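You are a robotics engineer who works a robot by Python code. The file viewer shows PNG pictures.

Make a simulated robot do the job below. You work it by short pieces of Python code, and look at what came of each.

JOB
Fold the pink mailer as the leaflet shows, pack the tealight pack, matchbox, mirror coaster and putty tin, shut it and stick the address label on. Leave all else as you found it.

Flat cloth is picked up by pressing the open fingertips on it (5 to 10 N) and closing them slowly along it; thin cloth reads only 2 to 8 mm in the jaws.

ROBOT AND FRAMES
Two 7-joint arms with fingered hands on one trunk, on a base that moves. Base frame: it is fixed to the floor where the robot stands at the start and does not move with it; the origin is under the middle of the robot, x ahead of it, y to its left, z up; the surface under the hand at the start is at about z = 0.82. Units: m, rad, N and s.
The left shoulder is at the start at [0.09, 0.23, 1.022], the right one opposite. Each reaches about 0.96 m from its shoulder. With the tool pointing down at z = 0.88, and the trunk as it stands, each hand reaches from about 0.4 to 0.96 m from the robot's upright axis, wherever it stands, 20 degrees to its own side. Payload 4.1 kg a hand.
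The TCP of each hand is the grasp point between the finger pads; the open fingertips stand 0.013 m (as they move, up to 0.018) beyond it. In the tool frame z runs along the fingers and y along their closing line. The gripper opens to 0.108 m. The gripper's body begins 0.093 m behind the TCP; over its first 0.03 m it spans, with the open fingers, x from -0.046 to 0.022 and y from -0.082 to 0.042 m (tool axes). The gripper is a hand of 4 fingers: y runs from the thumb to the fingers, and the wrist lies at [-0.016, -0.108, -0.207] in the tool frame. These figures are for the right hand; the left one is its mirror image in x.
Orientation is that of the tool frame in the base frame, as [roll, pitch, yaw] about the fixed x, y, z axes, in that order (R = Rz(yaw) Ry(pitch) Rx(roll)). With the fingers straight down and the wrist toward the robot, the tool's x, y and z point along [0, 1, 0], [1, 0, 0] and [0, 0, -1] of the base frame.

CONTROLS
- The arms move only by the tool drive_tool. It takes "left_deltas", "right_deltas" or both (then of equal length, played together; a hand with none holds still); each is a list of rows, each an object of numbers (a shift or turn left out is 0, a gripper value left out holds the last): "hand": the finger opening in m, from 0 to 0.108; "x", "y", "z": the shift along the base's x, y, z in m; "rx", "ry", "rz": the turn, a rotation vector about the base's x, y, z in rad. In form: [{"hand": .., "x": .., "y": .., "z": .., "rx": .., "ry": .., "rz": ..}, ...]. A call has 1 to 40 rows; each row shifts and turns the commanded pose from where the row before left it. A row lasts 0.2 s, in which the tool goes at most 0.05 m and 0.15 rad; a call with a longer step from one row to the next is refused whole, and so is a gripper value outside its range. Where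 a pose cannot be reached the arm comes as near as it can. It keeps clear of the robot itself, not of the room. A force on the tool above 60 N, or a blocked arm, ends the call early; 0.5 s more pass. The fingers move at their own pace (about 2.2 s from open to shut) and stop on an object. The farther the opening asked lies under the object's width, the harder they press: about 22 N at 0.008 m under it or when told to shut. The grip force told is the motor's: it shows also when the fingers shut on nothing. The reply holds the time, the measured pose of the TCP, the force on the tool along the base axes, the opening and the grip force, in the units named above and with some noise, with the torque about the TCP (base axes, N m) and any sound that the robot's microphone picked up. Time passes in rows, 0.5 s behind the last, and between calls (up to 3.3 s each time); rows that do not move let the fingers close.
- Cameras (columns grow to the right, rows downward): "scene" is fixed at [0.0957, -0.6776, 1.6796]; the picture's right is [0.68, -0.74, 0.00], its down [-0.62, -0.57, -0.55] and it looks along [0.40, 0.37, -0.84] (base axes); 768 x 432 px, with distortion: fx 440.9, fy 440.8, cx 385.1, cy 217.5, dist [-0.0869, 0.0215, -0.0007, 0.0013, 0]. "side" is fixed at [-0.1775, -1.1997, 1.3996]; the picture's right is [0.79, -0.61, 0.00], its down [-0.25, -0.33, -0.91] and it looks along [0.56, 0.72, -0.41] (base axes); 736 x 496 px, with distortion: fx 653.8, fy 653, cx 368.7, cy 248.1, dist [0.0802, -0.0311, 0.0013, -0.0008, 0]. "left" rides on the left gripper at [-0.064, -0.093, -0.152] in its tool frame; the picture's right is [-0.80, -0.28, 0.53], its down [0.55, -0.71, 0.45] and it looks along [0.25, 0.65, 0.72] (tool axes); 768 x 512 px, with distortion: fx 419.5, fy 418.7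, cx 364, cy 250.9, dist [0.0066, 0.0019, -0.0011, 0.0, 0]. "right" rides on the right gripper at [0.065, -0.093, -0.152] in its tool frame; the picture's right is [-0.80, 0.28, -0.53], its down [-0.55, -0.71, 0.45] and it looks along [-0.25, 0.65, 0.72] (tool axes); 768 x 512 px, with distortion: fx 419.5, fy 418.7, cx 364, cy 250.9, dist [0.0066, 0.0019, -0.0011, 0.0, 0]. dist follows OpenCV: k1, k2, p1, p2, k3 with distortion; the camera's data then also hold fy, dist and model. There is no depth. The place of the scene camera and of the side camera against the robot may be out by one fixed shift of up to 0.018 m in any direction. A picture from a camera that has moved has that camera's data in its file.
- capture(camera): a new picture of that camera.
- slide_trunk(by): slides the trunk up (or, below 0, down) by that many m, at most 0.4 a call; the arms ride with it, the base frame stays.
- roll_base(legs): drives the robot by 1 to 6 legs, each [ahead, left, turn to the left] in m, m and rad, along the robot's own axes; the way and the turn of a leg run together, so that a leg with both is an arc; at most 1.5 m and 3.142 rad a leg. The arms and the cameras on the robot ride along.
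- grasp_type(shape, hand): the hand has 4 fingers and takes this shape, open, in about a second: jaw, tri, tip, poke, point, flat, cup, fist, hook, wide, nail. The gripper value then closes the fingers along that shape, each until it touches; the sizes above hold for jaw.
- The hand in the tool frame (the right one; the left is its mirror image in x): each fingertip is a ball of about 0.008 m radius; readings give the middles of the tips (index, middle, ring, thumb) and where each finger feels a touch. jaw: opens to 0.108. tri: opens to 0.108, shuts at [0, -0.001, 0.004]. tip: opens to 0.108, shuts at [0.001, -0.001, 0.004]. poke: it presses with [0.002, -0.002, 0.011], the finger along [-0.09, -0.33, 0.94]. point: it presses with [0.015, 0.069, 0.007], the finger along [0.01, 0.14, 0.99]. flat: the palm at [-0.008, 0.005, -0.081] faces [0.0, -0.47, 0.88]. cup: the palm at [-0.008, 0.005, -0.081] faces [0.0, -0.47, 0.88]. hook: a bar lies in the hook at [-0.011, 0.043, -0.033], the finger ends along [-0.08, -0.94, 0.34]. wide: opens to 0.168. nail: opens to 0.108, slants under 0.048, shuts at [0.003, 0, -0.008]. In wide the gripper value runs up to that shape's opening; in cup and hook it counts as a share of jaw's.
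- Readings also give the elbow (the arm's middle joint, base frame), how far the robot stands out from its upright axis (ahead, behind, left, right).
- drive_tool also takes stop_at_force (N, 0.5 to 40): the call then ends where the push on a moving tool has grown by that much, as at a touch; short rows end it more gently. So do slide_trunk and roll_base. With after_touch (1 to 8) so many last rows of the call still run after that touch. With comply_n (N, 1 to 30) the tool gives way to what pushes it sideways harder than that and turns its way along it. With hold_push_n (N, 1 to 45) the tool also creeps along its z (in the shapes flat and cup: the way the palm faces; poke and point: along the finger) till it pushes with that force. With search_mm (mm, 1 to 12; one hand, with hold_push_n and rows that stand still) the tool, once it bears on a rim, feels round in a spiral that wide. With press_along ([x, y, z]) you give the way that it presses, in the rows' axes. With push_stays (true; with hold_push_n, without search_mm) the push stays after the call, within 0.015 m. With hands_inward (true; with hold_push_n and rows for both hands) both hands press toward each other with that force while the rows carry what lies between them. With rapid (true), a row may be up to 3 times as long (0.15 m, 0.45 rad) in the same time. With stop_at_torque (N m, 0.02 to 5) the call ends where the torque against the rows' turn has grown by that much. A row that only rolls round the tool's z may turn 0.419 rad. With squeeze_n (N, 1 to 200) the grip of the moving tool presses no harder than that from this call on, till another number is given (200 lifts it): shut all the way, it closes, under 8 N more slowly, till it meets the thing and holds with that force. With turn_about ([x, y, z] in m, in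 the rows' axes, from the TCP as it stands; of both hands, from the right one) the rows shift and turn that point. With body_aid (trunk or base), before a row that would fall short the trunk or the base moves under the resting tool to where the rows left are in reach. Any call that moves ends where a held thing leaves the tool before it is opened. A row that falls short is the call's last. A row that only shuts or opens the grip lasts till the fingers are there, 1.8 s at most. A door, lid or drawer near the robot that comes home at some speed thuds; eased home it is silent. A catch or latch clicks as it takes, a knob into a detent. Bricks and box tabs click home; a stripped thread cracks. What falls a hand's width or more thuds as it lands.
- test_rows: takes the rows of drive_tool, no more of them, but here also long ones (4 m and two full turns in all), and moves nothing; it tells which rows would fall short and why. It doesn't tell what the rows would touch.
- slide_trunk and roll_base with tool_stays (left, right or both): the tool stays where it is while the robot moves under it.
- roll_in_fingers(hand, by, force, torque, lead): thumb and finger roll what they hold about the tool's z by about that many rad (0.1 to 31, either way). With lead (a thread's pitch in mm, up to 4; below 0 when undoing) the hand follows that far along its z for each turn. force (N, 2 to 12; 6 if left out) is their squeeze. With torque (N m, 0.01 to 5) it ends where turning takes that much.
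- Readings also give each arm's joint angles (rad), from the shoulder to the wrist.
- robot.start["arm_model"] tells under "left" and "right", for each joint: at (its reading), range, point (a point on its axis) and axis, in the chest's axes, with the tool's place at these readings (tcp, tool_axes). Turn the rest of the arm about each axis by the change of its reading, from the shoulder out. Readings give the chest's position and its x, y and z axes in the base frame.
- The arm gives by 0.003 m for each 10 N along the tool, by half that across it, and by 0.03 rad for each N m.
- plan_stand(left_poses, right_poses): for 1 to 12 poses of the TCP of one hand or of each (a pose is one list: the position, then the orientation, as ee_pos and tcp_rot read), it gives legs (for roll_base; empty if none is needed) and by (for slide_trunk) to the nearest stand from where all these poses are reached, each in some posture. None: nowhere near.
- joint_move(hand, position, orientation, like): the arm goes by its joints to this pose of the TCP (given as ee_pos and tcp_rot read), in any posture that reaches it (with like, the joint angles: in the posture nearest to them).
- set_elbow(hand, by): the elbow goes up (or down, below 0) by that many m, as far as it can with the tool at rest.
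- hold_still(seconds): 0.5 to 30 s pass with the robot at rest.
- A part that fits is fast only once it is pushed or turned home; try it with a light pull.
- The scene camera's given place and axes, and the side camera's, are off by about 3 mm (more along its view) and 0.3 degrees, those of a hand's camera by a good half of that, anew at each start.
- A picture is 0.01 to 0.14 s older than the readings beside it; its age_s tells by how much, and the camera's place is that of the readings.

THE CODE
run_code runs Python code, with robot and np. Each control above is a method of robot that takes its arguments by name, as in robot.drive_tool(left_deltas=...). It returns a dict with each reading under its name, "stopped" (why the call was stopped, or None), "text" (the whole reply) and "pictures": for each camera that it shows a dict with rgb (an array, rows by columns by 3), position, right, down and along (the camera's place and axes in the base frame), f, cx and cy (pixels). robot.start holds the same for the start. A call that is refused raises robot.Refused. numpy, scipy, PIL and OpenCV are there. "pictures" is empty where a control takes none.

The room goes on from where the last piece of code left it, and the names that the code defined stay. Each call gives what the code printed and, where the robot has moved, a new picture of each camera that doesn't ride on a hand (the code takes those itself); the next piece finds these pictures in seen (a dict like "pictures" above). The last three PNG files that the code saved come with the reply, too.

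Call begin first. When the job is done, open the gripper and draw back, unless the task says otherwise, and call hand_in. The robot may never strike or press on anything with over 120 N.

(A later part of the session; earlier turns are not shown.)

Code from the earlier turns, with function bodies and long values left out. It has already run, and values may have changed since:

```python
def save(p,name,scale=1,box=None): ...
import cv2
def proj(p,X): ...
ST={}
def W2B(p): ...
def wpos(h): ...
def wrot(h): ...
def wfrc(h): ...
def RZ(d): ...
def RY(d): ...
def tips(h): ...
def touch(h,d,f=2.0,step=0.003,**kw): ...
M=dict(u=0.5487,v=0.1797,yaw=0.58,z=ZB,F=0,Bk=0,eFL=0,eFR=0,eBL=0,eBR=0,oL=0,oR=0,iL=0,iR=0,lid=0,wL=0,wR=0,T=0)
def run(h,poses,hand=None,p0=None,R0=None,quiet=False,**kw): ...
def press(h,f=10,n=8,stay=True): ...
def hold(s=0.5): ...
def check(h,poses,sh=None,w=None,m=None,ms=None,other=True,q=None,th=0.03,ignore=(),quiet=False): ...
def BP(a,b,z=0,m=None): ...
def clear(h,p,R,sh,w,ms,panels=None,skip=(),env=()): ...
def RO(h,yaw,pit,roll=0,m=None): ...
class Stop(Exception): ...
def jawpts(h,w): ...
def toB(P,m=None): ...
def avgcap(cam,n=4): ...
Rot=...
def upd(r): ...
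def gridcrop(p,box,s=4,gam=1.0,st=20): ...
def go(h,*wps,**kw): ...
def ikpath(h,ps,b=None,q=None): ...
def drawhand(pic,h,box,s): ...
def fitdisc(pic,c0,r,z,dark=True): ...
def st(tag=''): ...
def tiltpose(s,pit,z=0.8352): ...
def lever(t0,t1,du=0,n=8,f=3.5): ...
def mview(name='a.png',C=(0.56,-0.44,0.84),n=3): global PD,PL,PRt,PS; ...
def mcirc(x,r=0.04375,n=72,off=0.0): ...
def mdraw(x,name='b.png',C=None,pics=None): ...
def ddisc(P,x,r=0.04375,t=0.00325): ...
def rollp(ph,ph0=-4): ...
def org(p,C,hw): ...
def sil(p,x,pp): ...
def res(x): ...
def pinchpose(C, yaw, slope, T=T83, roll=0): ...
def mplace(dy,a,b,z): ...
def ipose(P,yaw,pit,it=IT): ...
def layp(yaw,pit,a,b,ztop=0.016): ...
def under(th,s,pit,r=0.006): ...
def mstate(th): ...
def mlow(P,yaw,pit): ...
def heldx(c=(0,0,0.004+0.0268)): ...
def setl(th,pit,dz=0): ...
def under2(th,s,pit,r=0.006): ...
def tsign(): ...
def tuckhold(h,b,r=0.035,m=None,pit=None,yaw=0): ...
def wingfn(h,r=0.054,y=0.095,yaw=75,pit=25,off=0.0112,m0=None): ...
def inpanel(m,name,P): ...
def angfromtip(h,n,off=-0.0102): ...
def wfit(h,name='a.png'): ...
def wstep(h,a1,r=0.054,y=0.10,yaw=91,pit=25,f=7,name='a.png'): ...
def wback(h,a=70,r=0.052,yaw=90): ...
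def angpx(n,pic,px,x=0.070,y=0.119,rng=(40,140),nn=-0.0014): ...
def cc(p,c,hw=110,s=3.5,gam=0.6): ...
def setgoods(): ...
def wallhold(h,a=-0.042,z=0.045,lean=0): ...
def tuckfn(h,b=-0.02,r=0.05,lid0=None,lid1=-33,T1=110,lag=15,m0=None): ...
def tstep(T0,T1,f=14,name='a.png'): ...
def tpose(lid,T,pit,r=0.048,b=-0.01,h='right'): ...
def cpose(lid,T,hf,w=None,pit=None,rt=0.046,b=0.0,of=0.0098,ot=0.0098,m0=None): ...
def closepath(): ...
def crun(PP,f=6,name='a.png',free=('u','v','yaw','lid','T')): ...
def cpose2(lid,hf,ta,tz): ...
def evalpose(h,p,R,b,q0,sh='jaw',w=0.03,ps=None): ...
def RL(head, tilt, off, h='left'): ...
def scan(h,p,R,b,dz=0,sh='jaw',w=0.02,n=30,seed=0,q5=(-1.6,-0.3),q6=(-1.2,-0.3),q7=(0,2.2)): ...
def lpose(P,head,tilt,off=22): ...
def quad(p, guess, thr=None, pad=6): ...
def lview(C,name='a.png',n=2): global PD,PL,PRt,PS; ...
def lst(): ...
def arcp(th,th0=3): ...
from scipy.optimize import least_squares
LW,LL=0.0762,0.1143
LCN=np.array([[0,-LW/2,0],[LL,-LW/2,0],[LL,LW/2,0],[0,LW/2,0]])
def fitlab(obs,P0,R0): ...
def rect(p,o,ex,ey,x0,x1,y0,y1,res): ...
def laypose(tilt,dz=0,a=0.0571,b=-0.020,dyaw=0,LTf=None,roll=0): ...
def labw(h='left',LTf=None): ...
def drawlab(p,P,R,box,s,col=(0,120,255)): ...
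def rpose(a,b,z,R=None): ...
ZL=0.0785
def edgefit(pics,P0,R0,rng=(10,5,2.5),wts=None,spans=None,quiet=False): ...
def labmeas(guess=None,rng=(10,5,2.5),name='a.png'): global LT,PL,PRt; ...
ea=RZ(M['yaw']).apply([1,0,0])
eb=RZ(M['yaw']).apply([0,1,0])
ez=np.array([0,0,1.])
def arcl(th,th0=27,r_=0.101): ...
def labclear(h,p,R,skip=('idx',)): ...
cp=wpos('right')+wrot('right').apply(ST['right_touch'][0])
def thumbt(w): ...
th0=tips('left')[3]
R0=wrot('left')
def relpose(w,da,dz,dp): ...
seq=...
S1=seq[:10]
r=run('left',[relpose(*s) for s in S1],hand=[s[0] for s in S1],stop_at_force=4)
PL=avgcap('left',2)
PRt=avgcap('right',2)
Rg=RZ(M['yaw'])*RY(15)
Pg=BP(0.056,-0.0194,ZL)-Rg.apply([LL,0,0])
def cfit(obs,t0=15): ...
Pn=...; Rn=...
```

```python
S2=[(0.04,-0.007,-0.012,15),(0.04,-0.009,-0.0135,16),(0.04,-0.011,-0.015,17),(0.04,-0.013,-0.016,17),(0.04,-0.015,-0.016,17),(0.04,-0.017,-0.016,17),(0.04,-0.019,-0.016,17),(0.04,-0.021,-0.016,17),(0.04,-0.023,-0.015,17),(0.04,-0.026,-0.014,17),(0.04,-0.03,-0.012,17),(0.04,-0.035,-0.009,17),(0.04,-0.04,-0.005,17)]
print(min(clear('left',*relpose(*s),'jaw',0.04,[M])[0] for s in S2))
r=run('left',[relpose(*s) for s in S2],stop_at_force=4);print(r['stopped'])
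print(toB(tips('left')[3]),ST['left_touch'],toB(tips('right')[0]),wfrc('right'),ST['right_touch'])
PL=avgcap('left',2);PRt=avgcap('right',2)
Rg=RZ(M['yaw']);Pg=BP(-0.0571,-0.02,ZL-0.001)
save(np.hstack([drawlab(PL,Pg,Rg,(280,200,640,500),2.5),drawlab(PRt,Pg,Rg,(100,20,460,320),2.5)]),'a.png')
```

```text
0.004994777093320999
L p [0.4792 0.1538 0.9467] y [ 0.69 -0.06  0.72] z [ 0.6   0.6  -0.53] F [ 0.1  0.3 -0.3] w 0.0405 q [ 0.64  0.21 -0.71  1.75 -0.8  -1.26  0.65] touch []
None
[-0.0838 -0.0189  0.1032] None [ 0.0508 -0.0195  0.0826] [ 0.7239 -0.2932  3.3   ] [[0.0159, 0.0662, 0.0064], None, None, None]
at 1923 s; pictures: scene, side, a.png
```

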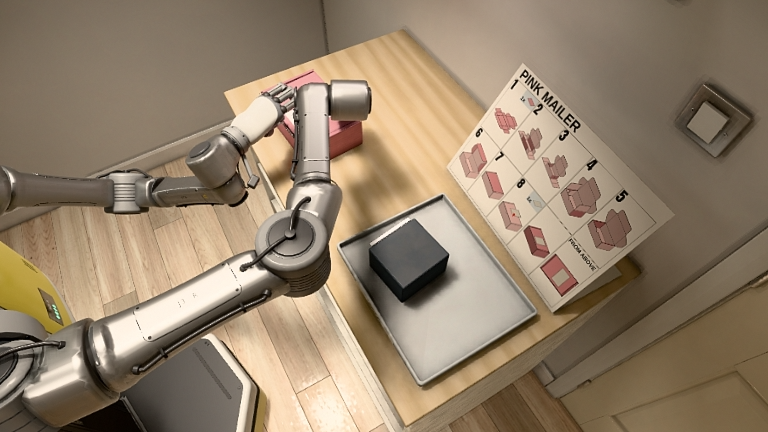

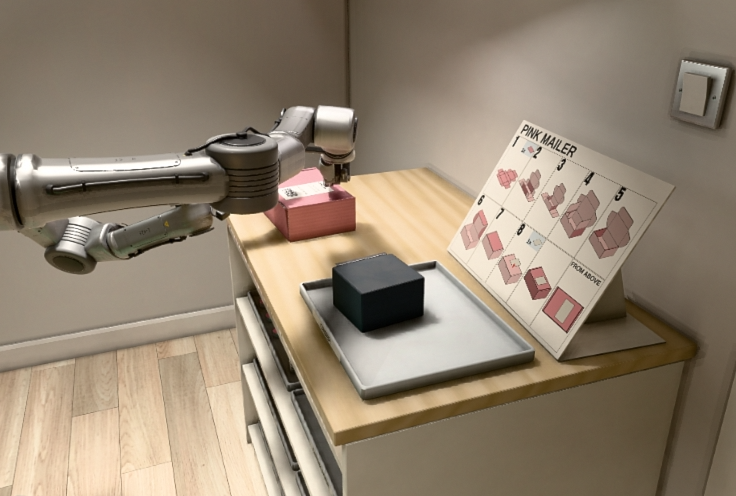

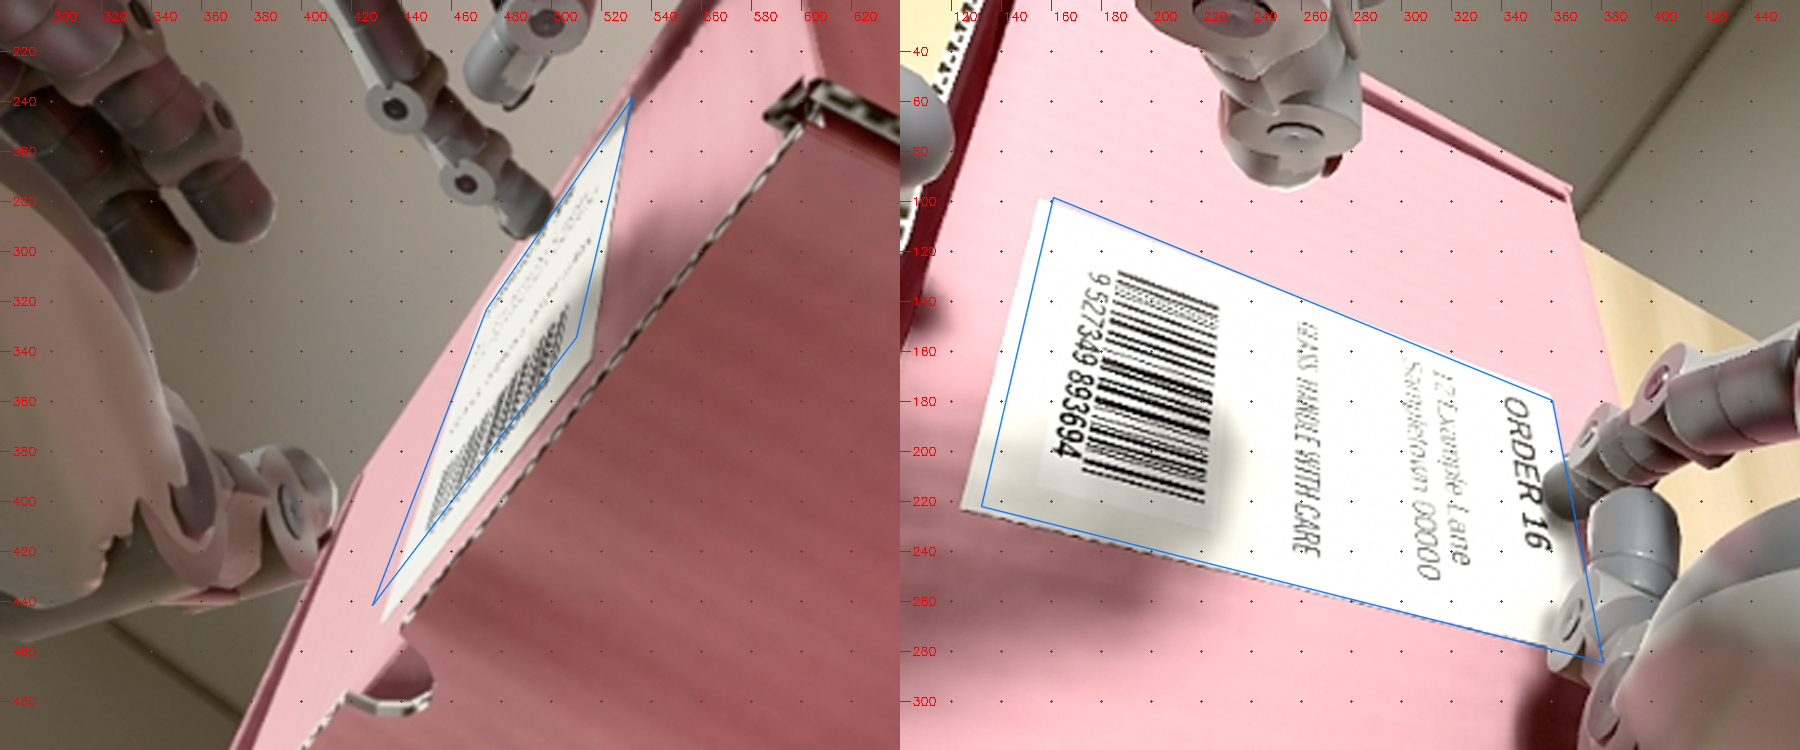

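```python
p=wpos('left');R=wrot('left')
r=go('left',(p-0.02*ea+0.03*ez,R),(p-0.05*ea+0.06*eb+0.07*ez,RO('left',-5,30)),step=0.012,rstep=0.06)
print(toB(tips('right')[0]),wfrc('right'))
r=press('right',8,8,stay=False);print(toB(tips('right')[0]),ST['right_touch'],r.get('text','')[-300:])
r=touch('right',[0,0,0.02],30,0.002)
r=go('right',rpose(0.0,-0.02,ZL+0.02),step=0.01)
PL=avgcap('left',2);PRt=avgcap('right',2)
save(np.hstack([drawlab(PL,Pg,Rg,(300,150,768,512),2),drawlab(PRt,Pg,Rg,(100,20,568,382),2)]),'a.png')
```

```text
chk left n 15 jm 0.36  F:25(thumbTIP@0) lid:28(thumbTIP@0) T:29(thumbTIP@0) other:59(idx0@0)
L p [0.425  0.2096 1.0175] y [0.85 0.15 0.5 ] z [ 0.49  0.09 -0.87] F [0.1 0.  0.2] w 0.0405 q [ 0.73  0.21 -0.24  2.14 -0.01 -1.66  0.41] touch []
[ 0.0506 -0.0191  0.0836] [-0.5558 -1.5431  3.5   ]
R p [0.5877 0.1044 0.8929] y [0.32 0.94 0.16] z [ 0.05  0.15 -0.99] F [-0.  -0.3  8. ] w 0.0 q [ 1.43  0.55 -1.24  1.17  1.62 -0.74 -0.14] touch [0]
[ 0.0508 -0.0168  0.0819] [[0.0156, 0.0682, 0.0035], None, None, None] out the tool's z of: [1.92, -0.349]
trunk travel left (down, up): [-0.609, 0.331]
robot x, y, heading: [-0.2251, -0.0522, -0.051]
stands out: [0.868, 0.289, 0.344, 0.379]
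chest position: [-0.2202, -0.0512, 1.102]
chest axes: [[0.9986, -0.0534, -0.0039], [0.0534, 0.9986, 0.0], [0.0039, -0.0002, 1.0]]
  chk right n 5 jm 0.97  lid:8(idxTIP@0)
R p [0.537  0.1038 0.9157] y [0.31 0.94 0.14] z [ 0.04  0.13 -0.99] F [-0.2  0.4  0.7] w 0.1038 q [ 1.46  0.65 -1.3   1.44  1.49 -0.73  0.12] touch []
at 1932 s; pictures: scene, side, a.png
```

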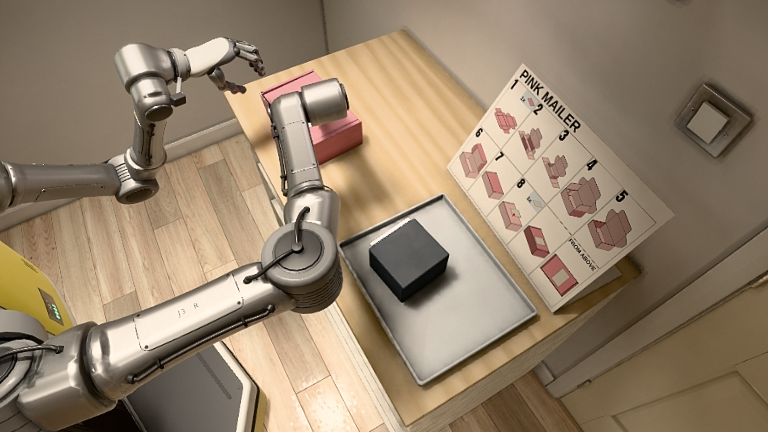

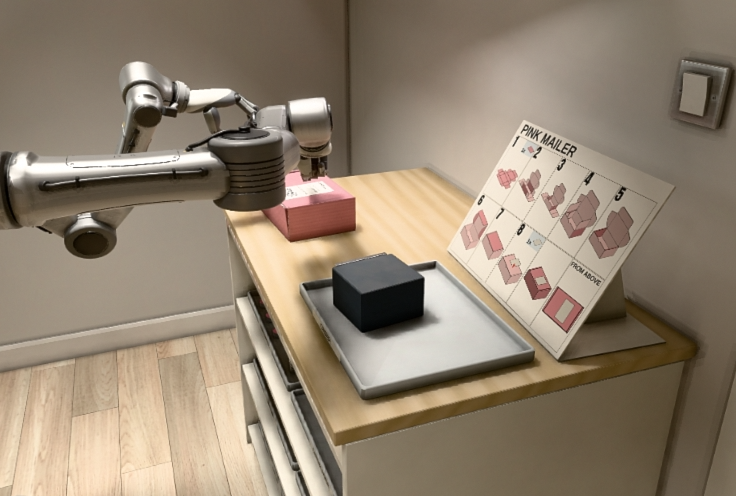

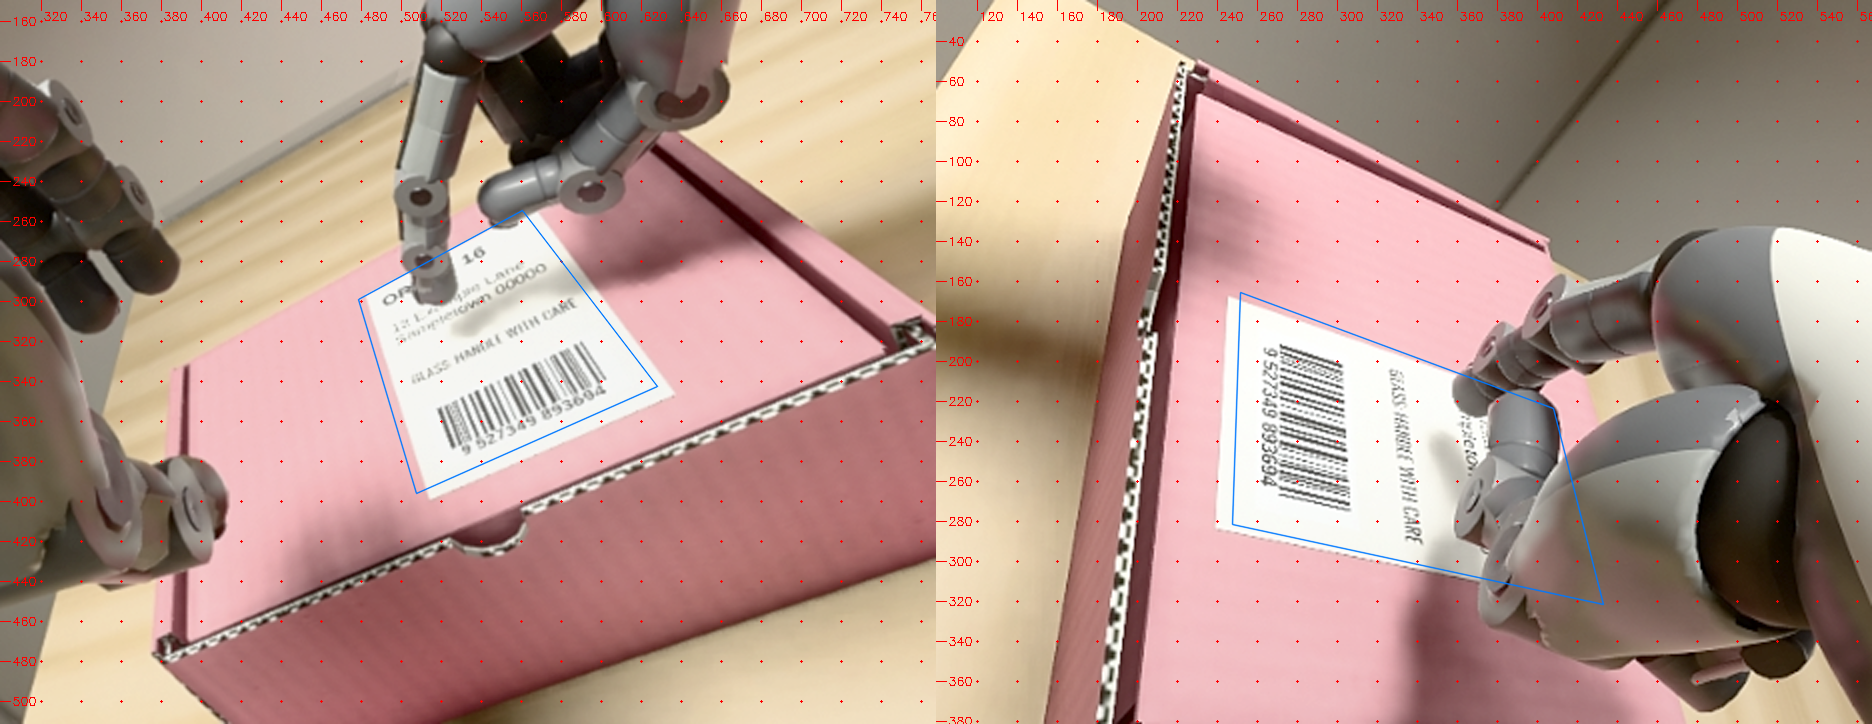

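```python
IP=np.array(ST['right_fingertips'][0]);print(IP)
def tap(a,b,f=7):
    r=go('right',rpose(a,b,ZL+0.014),step=0.012,quiet=True,free=-0.001)
    r=touch('right',[0,0,-0.014],2.5,0.002)
    r=upd(robot.drive_tool(right_deltas=[{}]*8,hold_push_n=f,press_along=[0,0,-1]))
    print('tap',np.round(toB(tips('right')[0]),4),np.round(wfrc('right'),1),r['stopped'],ST['right_touch'] and [i for i,t in enumerate(ST['right_touch']) if t])
    if r['stopped']: raise Stop(r['stopped'])
    r=touch('right',[0,0,0.014],40,0.004)
import io,contextlib
_chk=check
for a,b in [(-0.002,-0.02),(-0.026,-0.02),(-0.048,-0.02),(-0.048,0.008),(-0.048,-0.048)]:
    tap(a,b)
PL=avgcap('left',2);PRt=avgcap('right',2)
save(np.hstack([drawlab(PL,Pg,Rg,(300,150,768,512),2),drawlab(PRt,Pg,Rg,(100,20,568,382),2)]),'a.png')
```

```text
[0.014  0.0669 0.0001]
  chk right n 1 jm 1.06  lid:5(idxTIP@0)
tap [-0.0019 -0.0194  0.0793] [-0.5 -1.6  6.2] None [0]
  chk right n 3 jm 0.95  lid:2(idxTIP@0) sR:28(thumb1@0) iR:30(thumb1@0)
tap [-0.0257 -0.0181  0.0795] [-0.1 -1.8  6.9] None [0]
  chk right n 2 jm 0.86  lid:4(idxTIP@0) T:22(idxTIP@1) F:24(thumb2@1) sR:29(thumb1@0) iR:30(thumb1@0)
tap [-0.0481 -0.0165  0.0771] [-0.6 -1.8  6.7] None [0]
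  chk right n 3 jm 0.88  lid:3(idxTIP@0) T:19(idxTIP@0) F:21(thumb2@0) other:57(idx0@2)
tap [-0.0467  0.008   0.0799] [-0.  -0.9  6.4] None [0]
  chk right n 5 jm 0.81  lid:2(idxTIP@0) sR:19(thumb2@4) T:21(idxTIP@0) F:21(thumb2@0) iR:22(thumb2@4) oR:23(thumb2@4) wR:26(thumb2@4) eFR:26(thumb2@4)
tap [-0.0484 -0.048   0.0778] [-0.3 -2.3  8. ] None [0]
at 1964 s; pictures: scene, side, a.png
```

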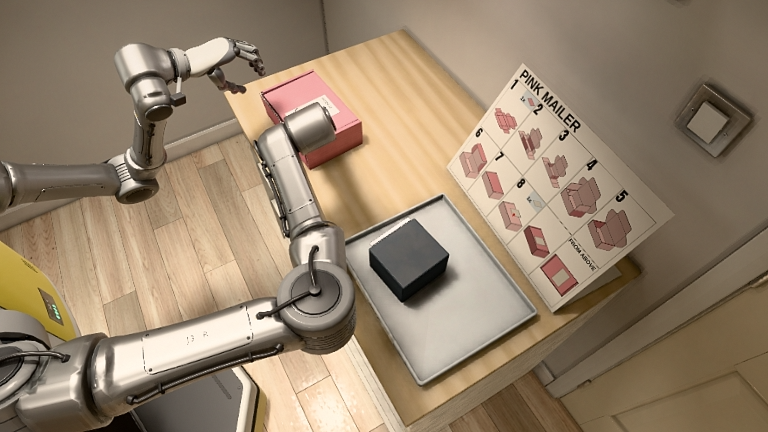

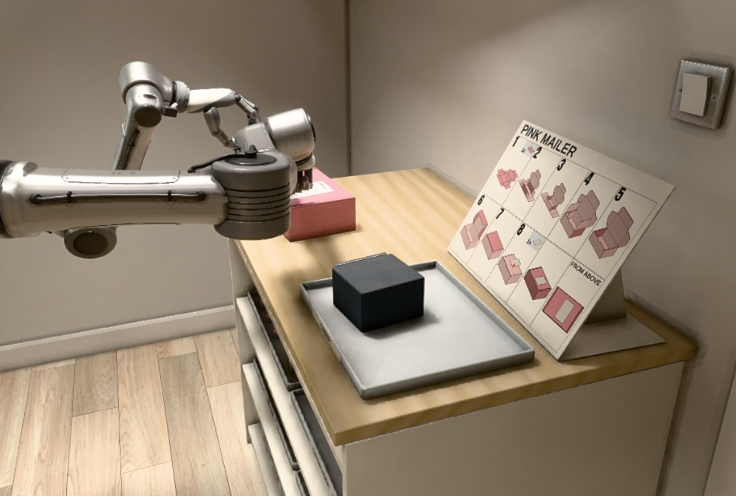

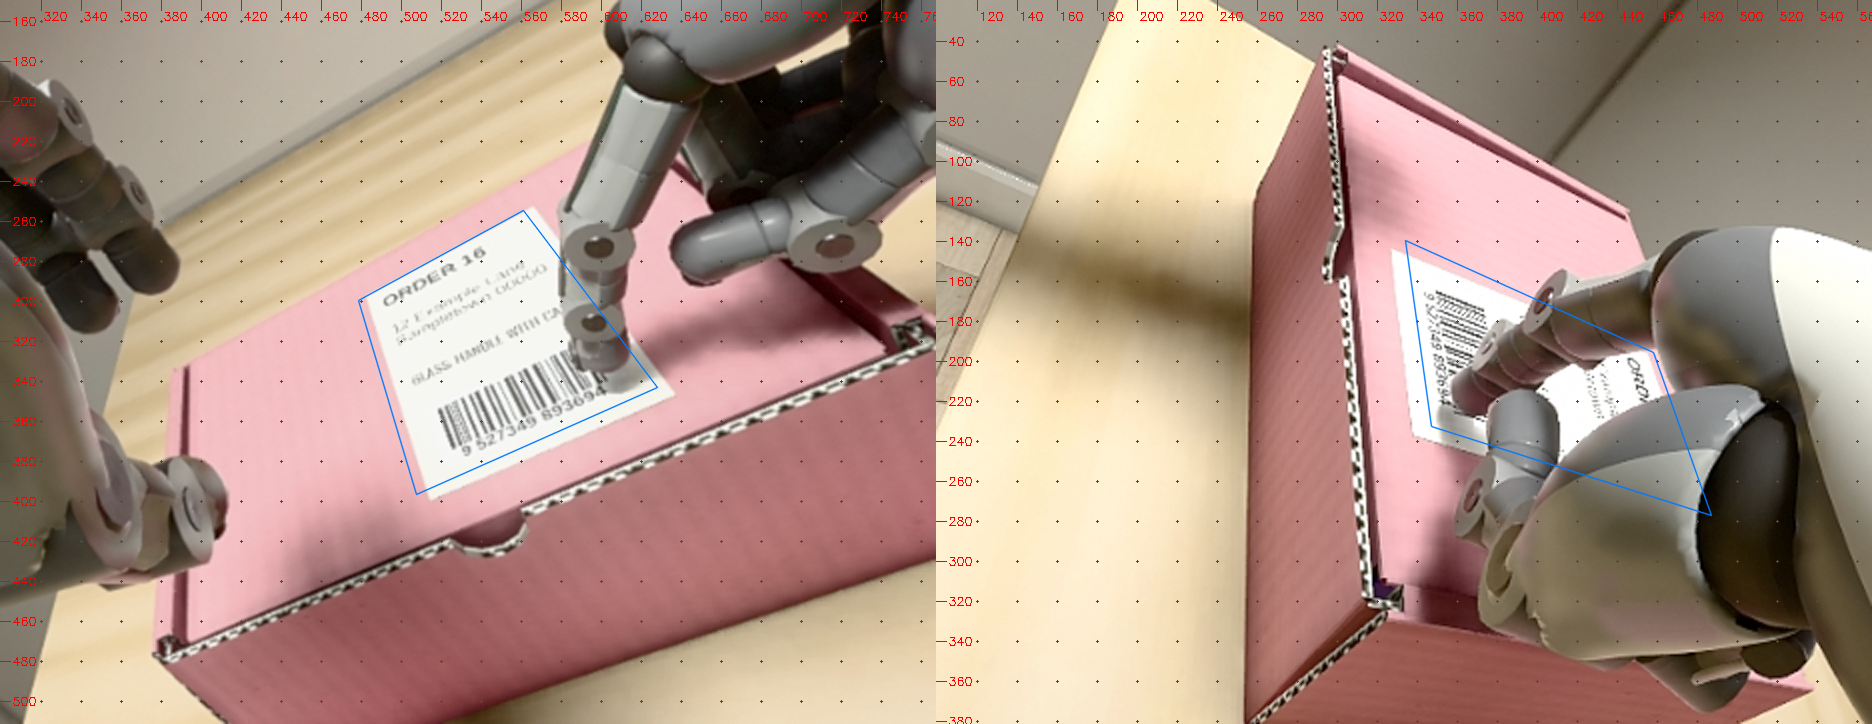

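```python
for a,b in [(-0.018,-0.048),(0.014,-0.048),(0.044,-0.048),(0.044,0.008),(0.014,0.008),(-0.018,0.008),(0.022,-0.02)]:
    tap(a,b)
r=go('right',rpose(0.04,-0.06,ZL+0.05),rpose(0.07,-0.10,ZL+0.10),step=0.015)
PL=avgcap('left',3);PRt=avgcap('right',3)
save(np.hstack([drawlab(PL,Pg,Rg,(300,150,768,512),2),drawlab(PRt,Pg,Rg,(0,20,468,382),2)]),'a.png')
```

```text
chk right n 3 jm 0.85  lid:3(idxTIP@0) sR:17(thumb2@0) iR:20(thumb2@0) oR:21(thumb2@0) wR:23(thumb2@0) eFR:23(thumb2@0) T:25(thumb2@0) F:26(thumb2@0)
tap [-0.0172 -0.047   0.0817] [-0.8 -1.7  7.3] None [0]
  chk right n 3 jm 0.99  lid:2(idxTIP@0) sR:17(thumb2@0) iR:19(thumb2@0) oR:20(thumb2@0) wR:22(thumb2@0) eFR:22(thumb2@0)
tap [ 0.0133 -0.0454  0.0823] [-1.2 -1.4  6.1] None [0]
  chk right n 3 jm 1.01  lid:3(idxTIP@0) sR:18(thumb2@0) iR:20(thumb2@0) oR:22(thumb2@0) wR:22(thumb2@0) Bk:29(idxTIP@2) eBR:29(thumb2@2)
tap [ 0.0461 -0.0477  0.0821] [0.5 0.1 6.8] None [0]
  chk right n 5 jm 0.88  lid:1(idxTIP@0) sR:20(thumb2@0) iR:21(thumb2@0) wR:23(thumb2@0) oR:25(thumb2@0) Bk:26(idxTIP@0) eBR:30(thumb2@0)
tap [0.0438 0.0125 0.0828] [-0.5 -0.7  7.6] None [0]
  chk right n 3 jm 0.89  lid:3(idxTIP@0)
tap [0.0149 0.0117 0.0821] [-0.5 -1.1  7.8] None [0]
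  chk right n 3 jm 0.95  lid:2(idxTIP@0)
tap [-0.0178  0.009   0.0812] [-0.6 -0.2  6.1] None [0]
  chk right n 5 jm 0.98  lid:0(idxTIP@0)
tap [ 0.0218 -0.0187  0.081 ] [-0.6 -1.5  7.4] None [0]
  chk right n 9 jm 0.99  lid:11(idxTIP@0)
R p [0.6146 0.0251 0.9932] y [0.32 0.94 0.14] z [ 0.04  0.13 -0.99] F [-0.1  0.2 -0.5] w 0.1035 q [ 1.45  0.67 -1.    1.18  1.65 -1.03 -0.24] touch []
at 2012 s; pictures: scene, side, a.png
```

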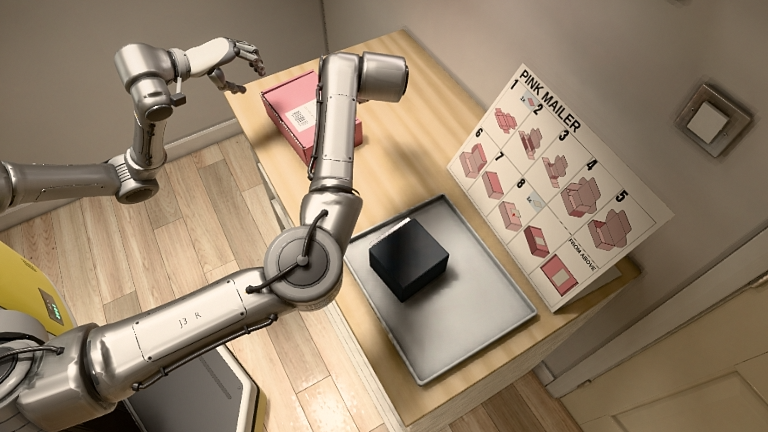

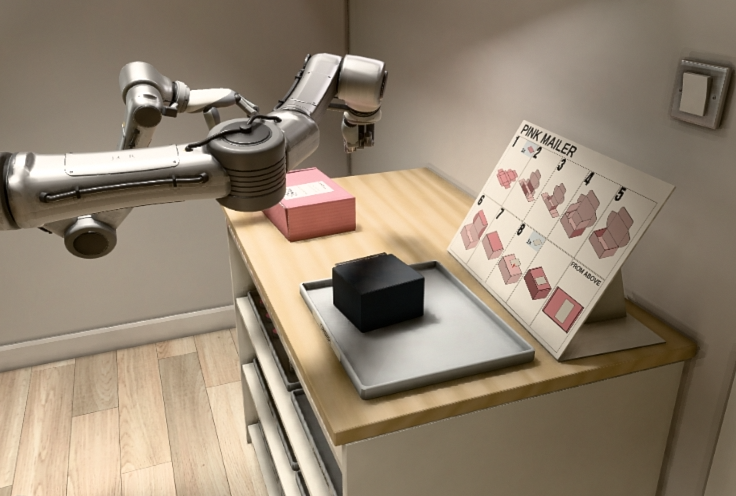

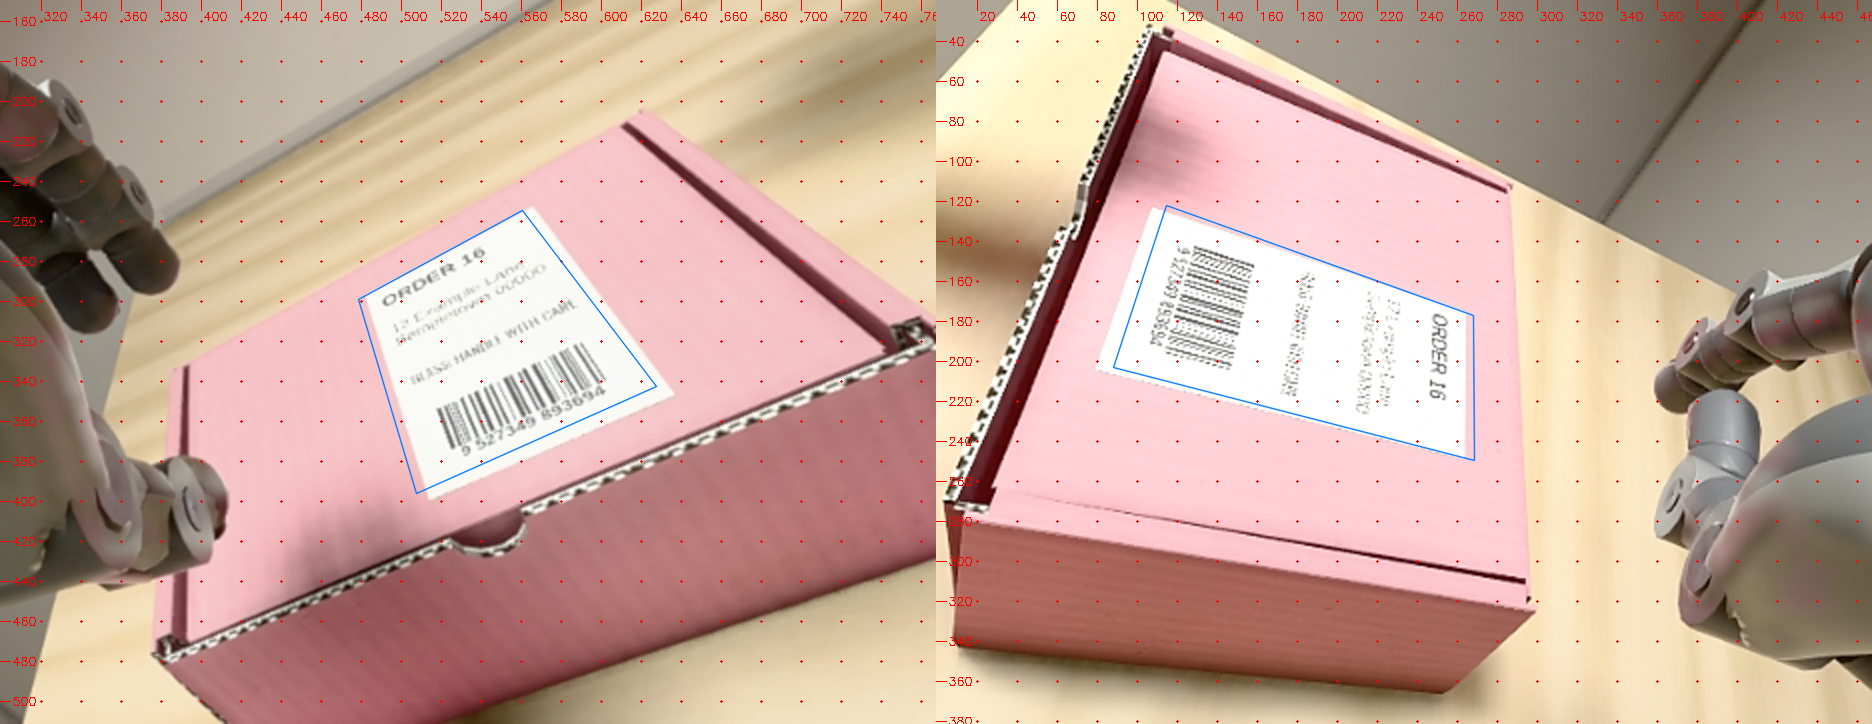

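```python
L0=avgcap('left',4)
r=go('right',rpose(0.02,-0.04,ZL+0.04),rpose(0.0,-0.045,ZL+0.014),step=0.012,free=-0.001)
r=touch('right',[0,0,-0.014],2.0,0.002)
r=upd(robot.drive_tool(right_deltas=[{}]*6,hold_push_n=2.5,press_along=[0,0,-1]));print(toB(tips('right')[0]),wfrc('right'))
d=W2B(ea*0.0007)
for k in range(2):
    r=upd(robot.drive_tool(right_deltas=[dict(x=float(d[0]),y=float(d[1]))]*4+[{}]*2,hold_push_n=2.5,press_along=[0,0,-1]));print(toB(tips('right')[0]),wfrc('right'),r['stopped'])
r=touch('right',[0,0,0.02],40,0.004)
r=go('right',rpose(0.07,-0.10,ZL+0.10),step=0.015)
L1=avgcap('left',4)
def shift(A,B,box):
    a=cv2.cvtColor(A['rgb'].astype(np.uint8),cv2.COLOR_RGB2GRAY).astype(np.float32);b=cv2.cvtColor(B['rgb'].astype(np.uint8),cv2.COLOR_RGB2GRAY).astype(np.float32)
    x0,y0,x1,y1=box;W_=np.eye(2,3,dtype=np.float32)
    cc,W_=cv2.findTransformECC(a[y0:y1,x0:x1],b[y0:y1,x0:x1],W_,cv2.MOTION_TRANSLATION);return np.round(W_[:,2],2),round(cc,3)
print('barcode',shift(L0,L1,(510,315,615,385)),'text',shift(L0,L1,(485,265,590,330)),'notch',shift(L0,L1,(505,395,580,440)),'rightgap',shift(L0,L1,(600,195,680,270)),'leftcorner',shift(L0,L1,(370,455,410,495)))
save(np.hstack([gridcrop(L0,(300,150,768,512),2),gridcrop(L1,(300,150,768,512),2)]),'a.png')
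```

```text
chk right n 12 jm 0.99  lid:5(idxTIP@11) sR:20(thumb2@11) iR:22(thumb2@11) oR:24(thumb2@11) wR:25(thumb2@11) eFR:27(thumb2@11)
R p [0.5378 0.0752 0.9055] y [0.32 0.94 0.14] z [ 0.04  0.13 -0.99] F [ 0.1  0.4 -0.4] w 0.1035 q [ 1.34  0.67 -1.15  1.5   1.4  -0.83  0.1 ] touch []
[-0.0017 -0.0438  0.0809] [ 0.282  -0.2247  4.2   ]
[ 0.0013 -0.0436  0.0814] [-2.0498  0.4985  2.    ] None
[ 0.0046 -0.0424  0.0809] [-1.68   -0.3281  2.8   ] None
  chk right n 8 jm 1.00  lid:22(idxTIP@0)
R p [0.6137 0.024  0.9926] y [0.31 0.94 0.14] z [ 0.04  0.13 -0.99] F [ 0.3  0.8 -0.4] w 0.1035 q [ 1.45  0.67 -1.01  1.18  1.66 -1.02 -0.25] touch []
barcode (array([-0.01, -0.07], dtype=float32), 0.998) text (array([-0.  , -0.06], dtype=float32), 0.995) notch (array([-0.01, -0.06], dtype=float32), 0.999) rightgap (array([ 0.05, -0.02], dtype=float32), 0.999) leftcorner (array([-0.01, -0.08], dtype=float32), 0.999)
at 2024 s; pictures: scene, side, a.png
```

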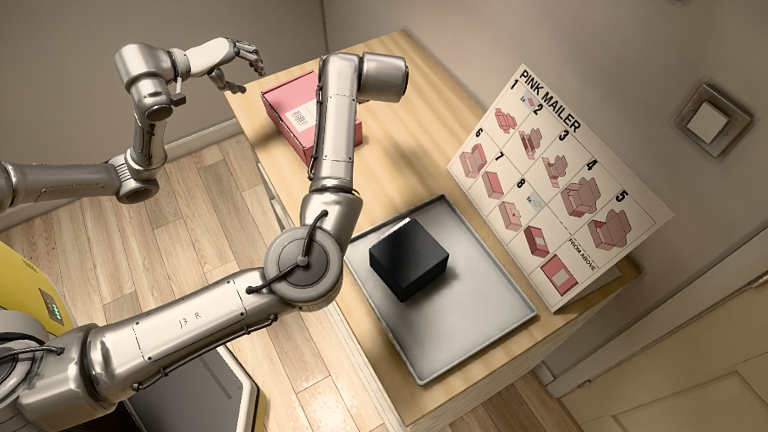

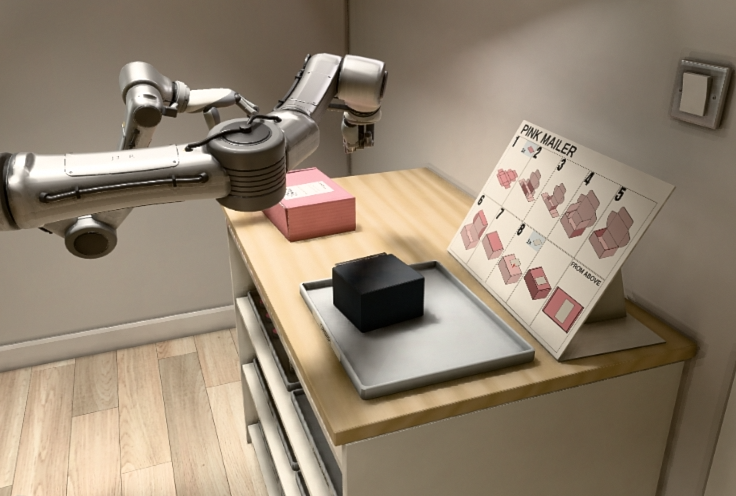

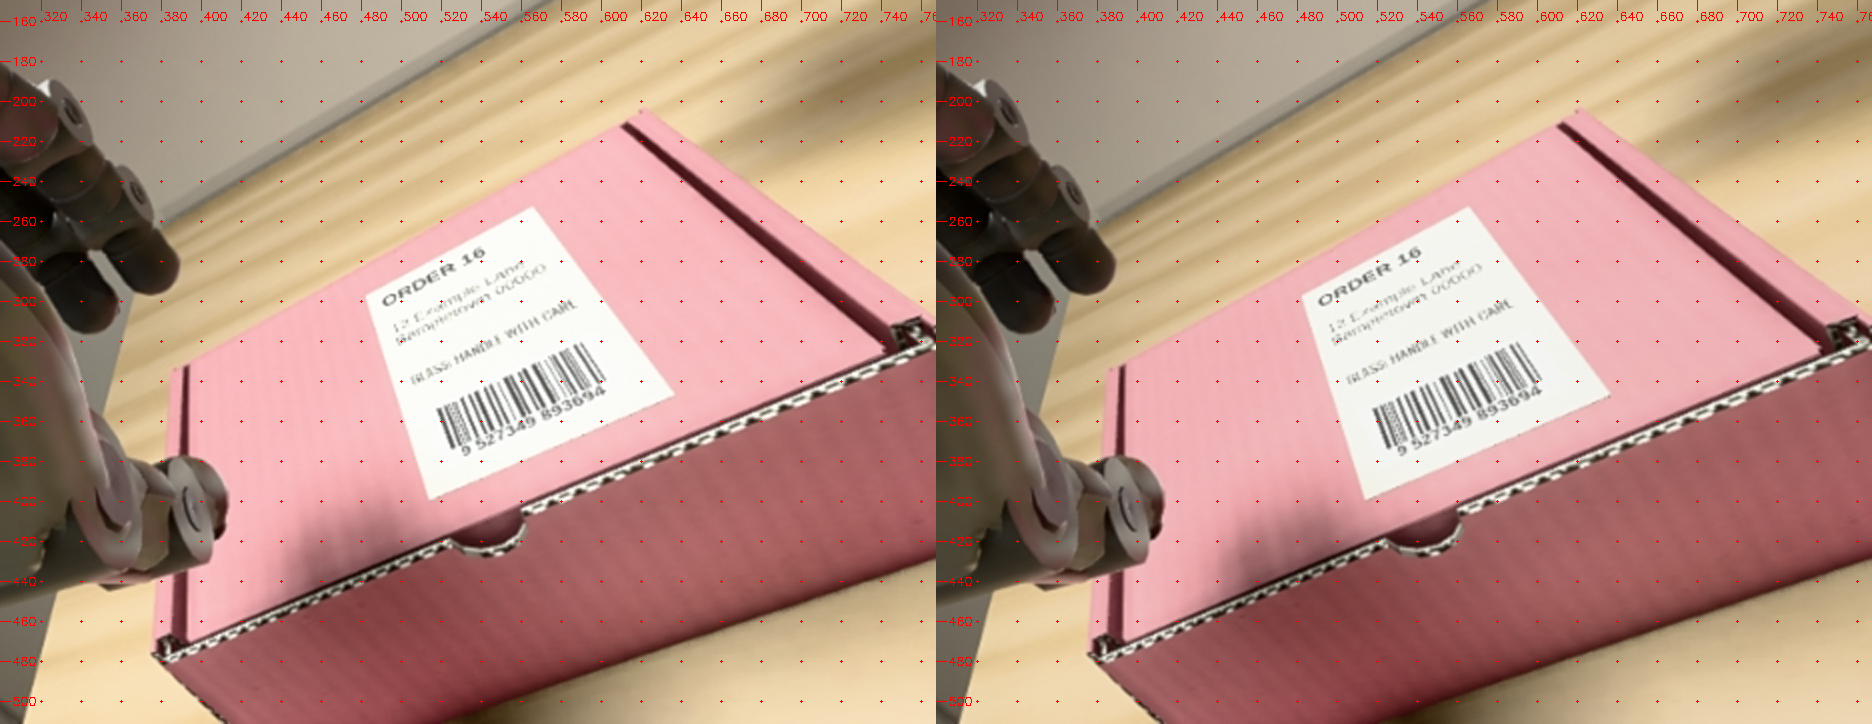

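```python
Rf=RO('left',-8,40);wq=0.06
def tpose(a,b,z): return BP(a,b,z)-Rf.apply(thumbt(wq)),Rf
r=go('right',rpose(0.04,-0.075,ZL+0.04),rpose(0.035,-0.075,ZL+0.014),step=0.012,free=-0.001)
r=touch('right',[0,0,-0.014],2.0,0.002)
r=press('right',8,6)
r=go('left',tpose(-0.115,0.035,0.11),tpose(-0.105,0.035,0.064),hand=wq,step=0.012,rstep=0.05)
print(toB(tips('left')[3]))
R0v=avgcap('right',3)
save(gridcrop(R0v,(0,0,400,380),2.5),'a.png')
```

```text
chk right n 9 jm 1.00  lid:4(idxTIP@8) sR:23(thumb2@8) oR:25(thumb2@8) iR:27(thumb2@8) wR:29(idx2@8)
R p [0.5784 0.0472 0.9067] y [0.31 0.94 0.14] z [ 0.05  0.13 -0.99] F [0.9 0.5 0. ] w 0.1035 q [ 1.33  0.68 -1.11  1.37  1.51 -0.85 -0.09] touch []
R p [0.5775 0.048  0.8935] y [0.31 0.94 0.16] z [ 0.05  0.15 -0.99] F [-0.5 -1.2  6.8] w 0.1042 q [ 1.31  0.67 -1.11  1.36  1.5  -0.82 -0.1 ] touch [0]
  chk left n 10 jm 0.40  F:13(thumbTIP@9) T:21(thumbTIP@9) lid:26(idxTIP@9)
L p [0.4614 0.214  0.9137] y [0.74 0.18 0.65] z [ 0.63  0.15 -0.76] F [-0.2 -0.3 -0.3] w 0.0586 q [ 0.47  0.21 -0.38  1.96 -0.29 -1.12  0.59] touch []
[-0.105   0.0355  0.0631]
at 2033 s; pictures: scene, side, a.png
```

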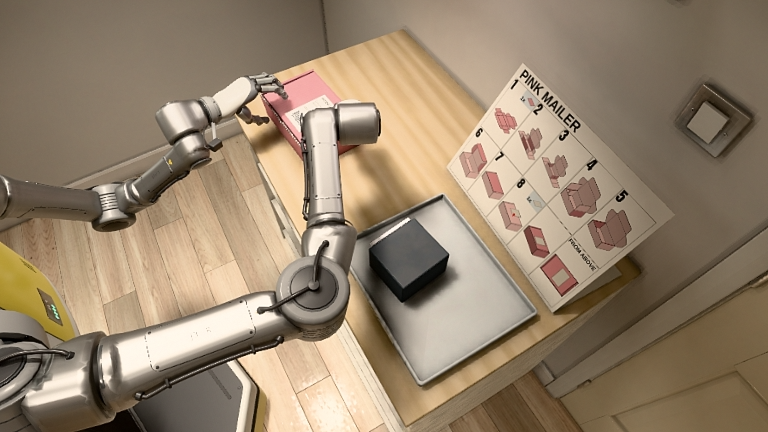

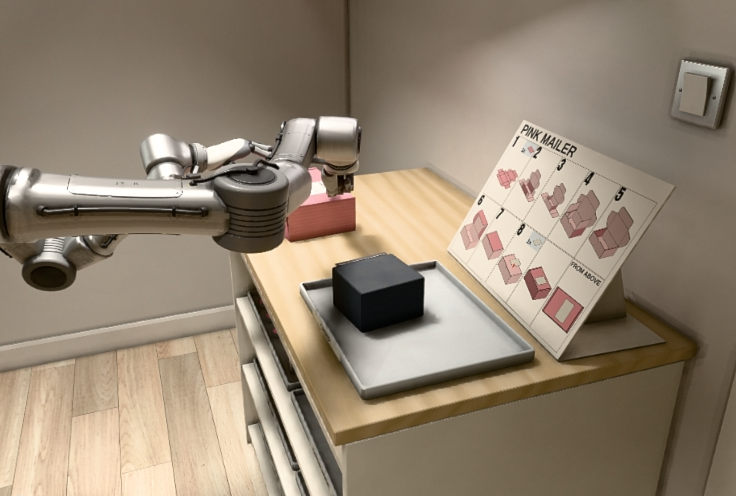

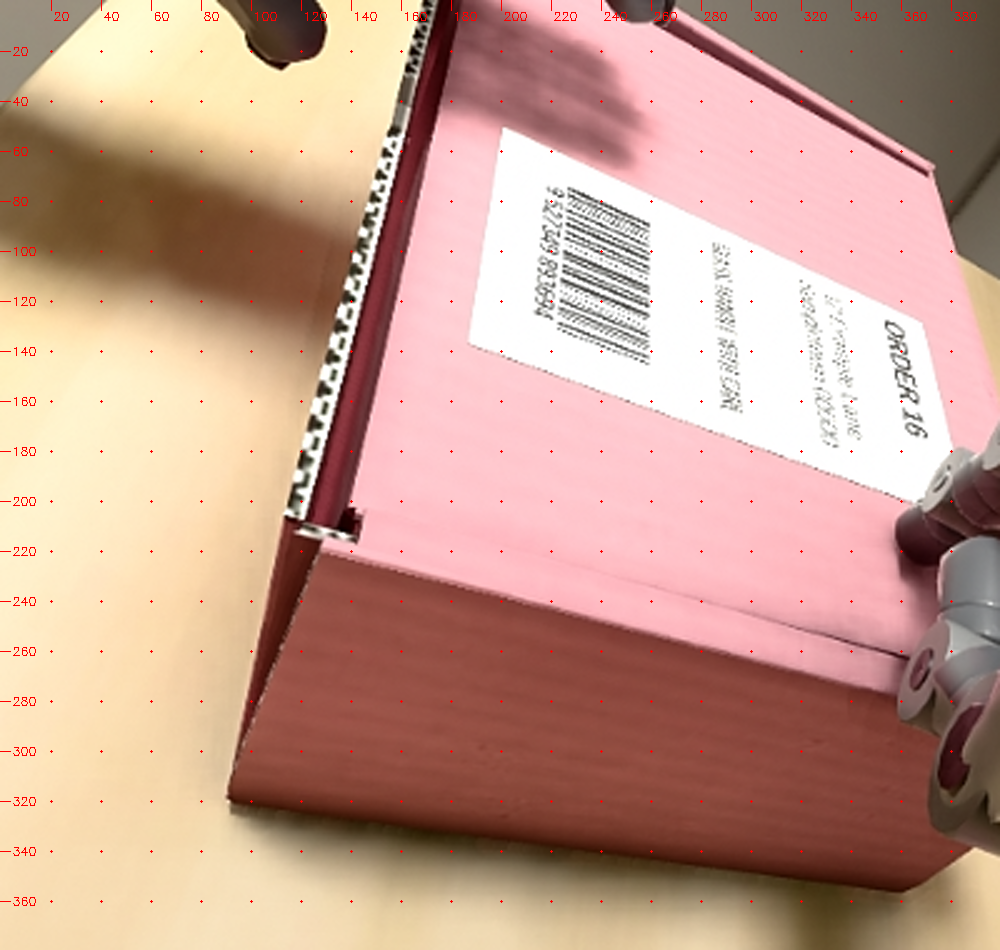

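```python
r=touch('left',ea*0.022,3.5,0.001);print(r['stopped'],toB(tips('left')[3]),wfrc('left'),ST['left_touch'])
R1v=avgcap('right',2)
r=touch('left',-ea*0.015,30,0.0015);hold(1.5);print(toB(tips('left')[3]),wfrc('left'))
R2v=avgcap('right',2)
save(np.hstack([gridcrop(v_,(70,100,190,340),4) for v_ in (R0v,R1v,R2v)]),'a.png')
```

```text
None [-0.0841  0.036   0.0634] [-2.0304 -0.5453  0.4   ] [None, None, None, [0.0029, -0.0341, 0.007]]
[-0.0979  0.0352  0.0632] [-0.3847 -0.4382  0.3   ]
at 2042 s; pictures: scene, side, a.png
```

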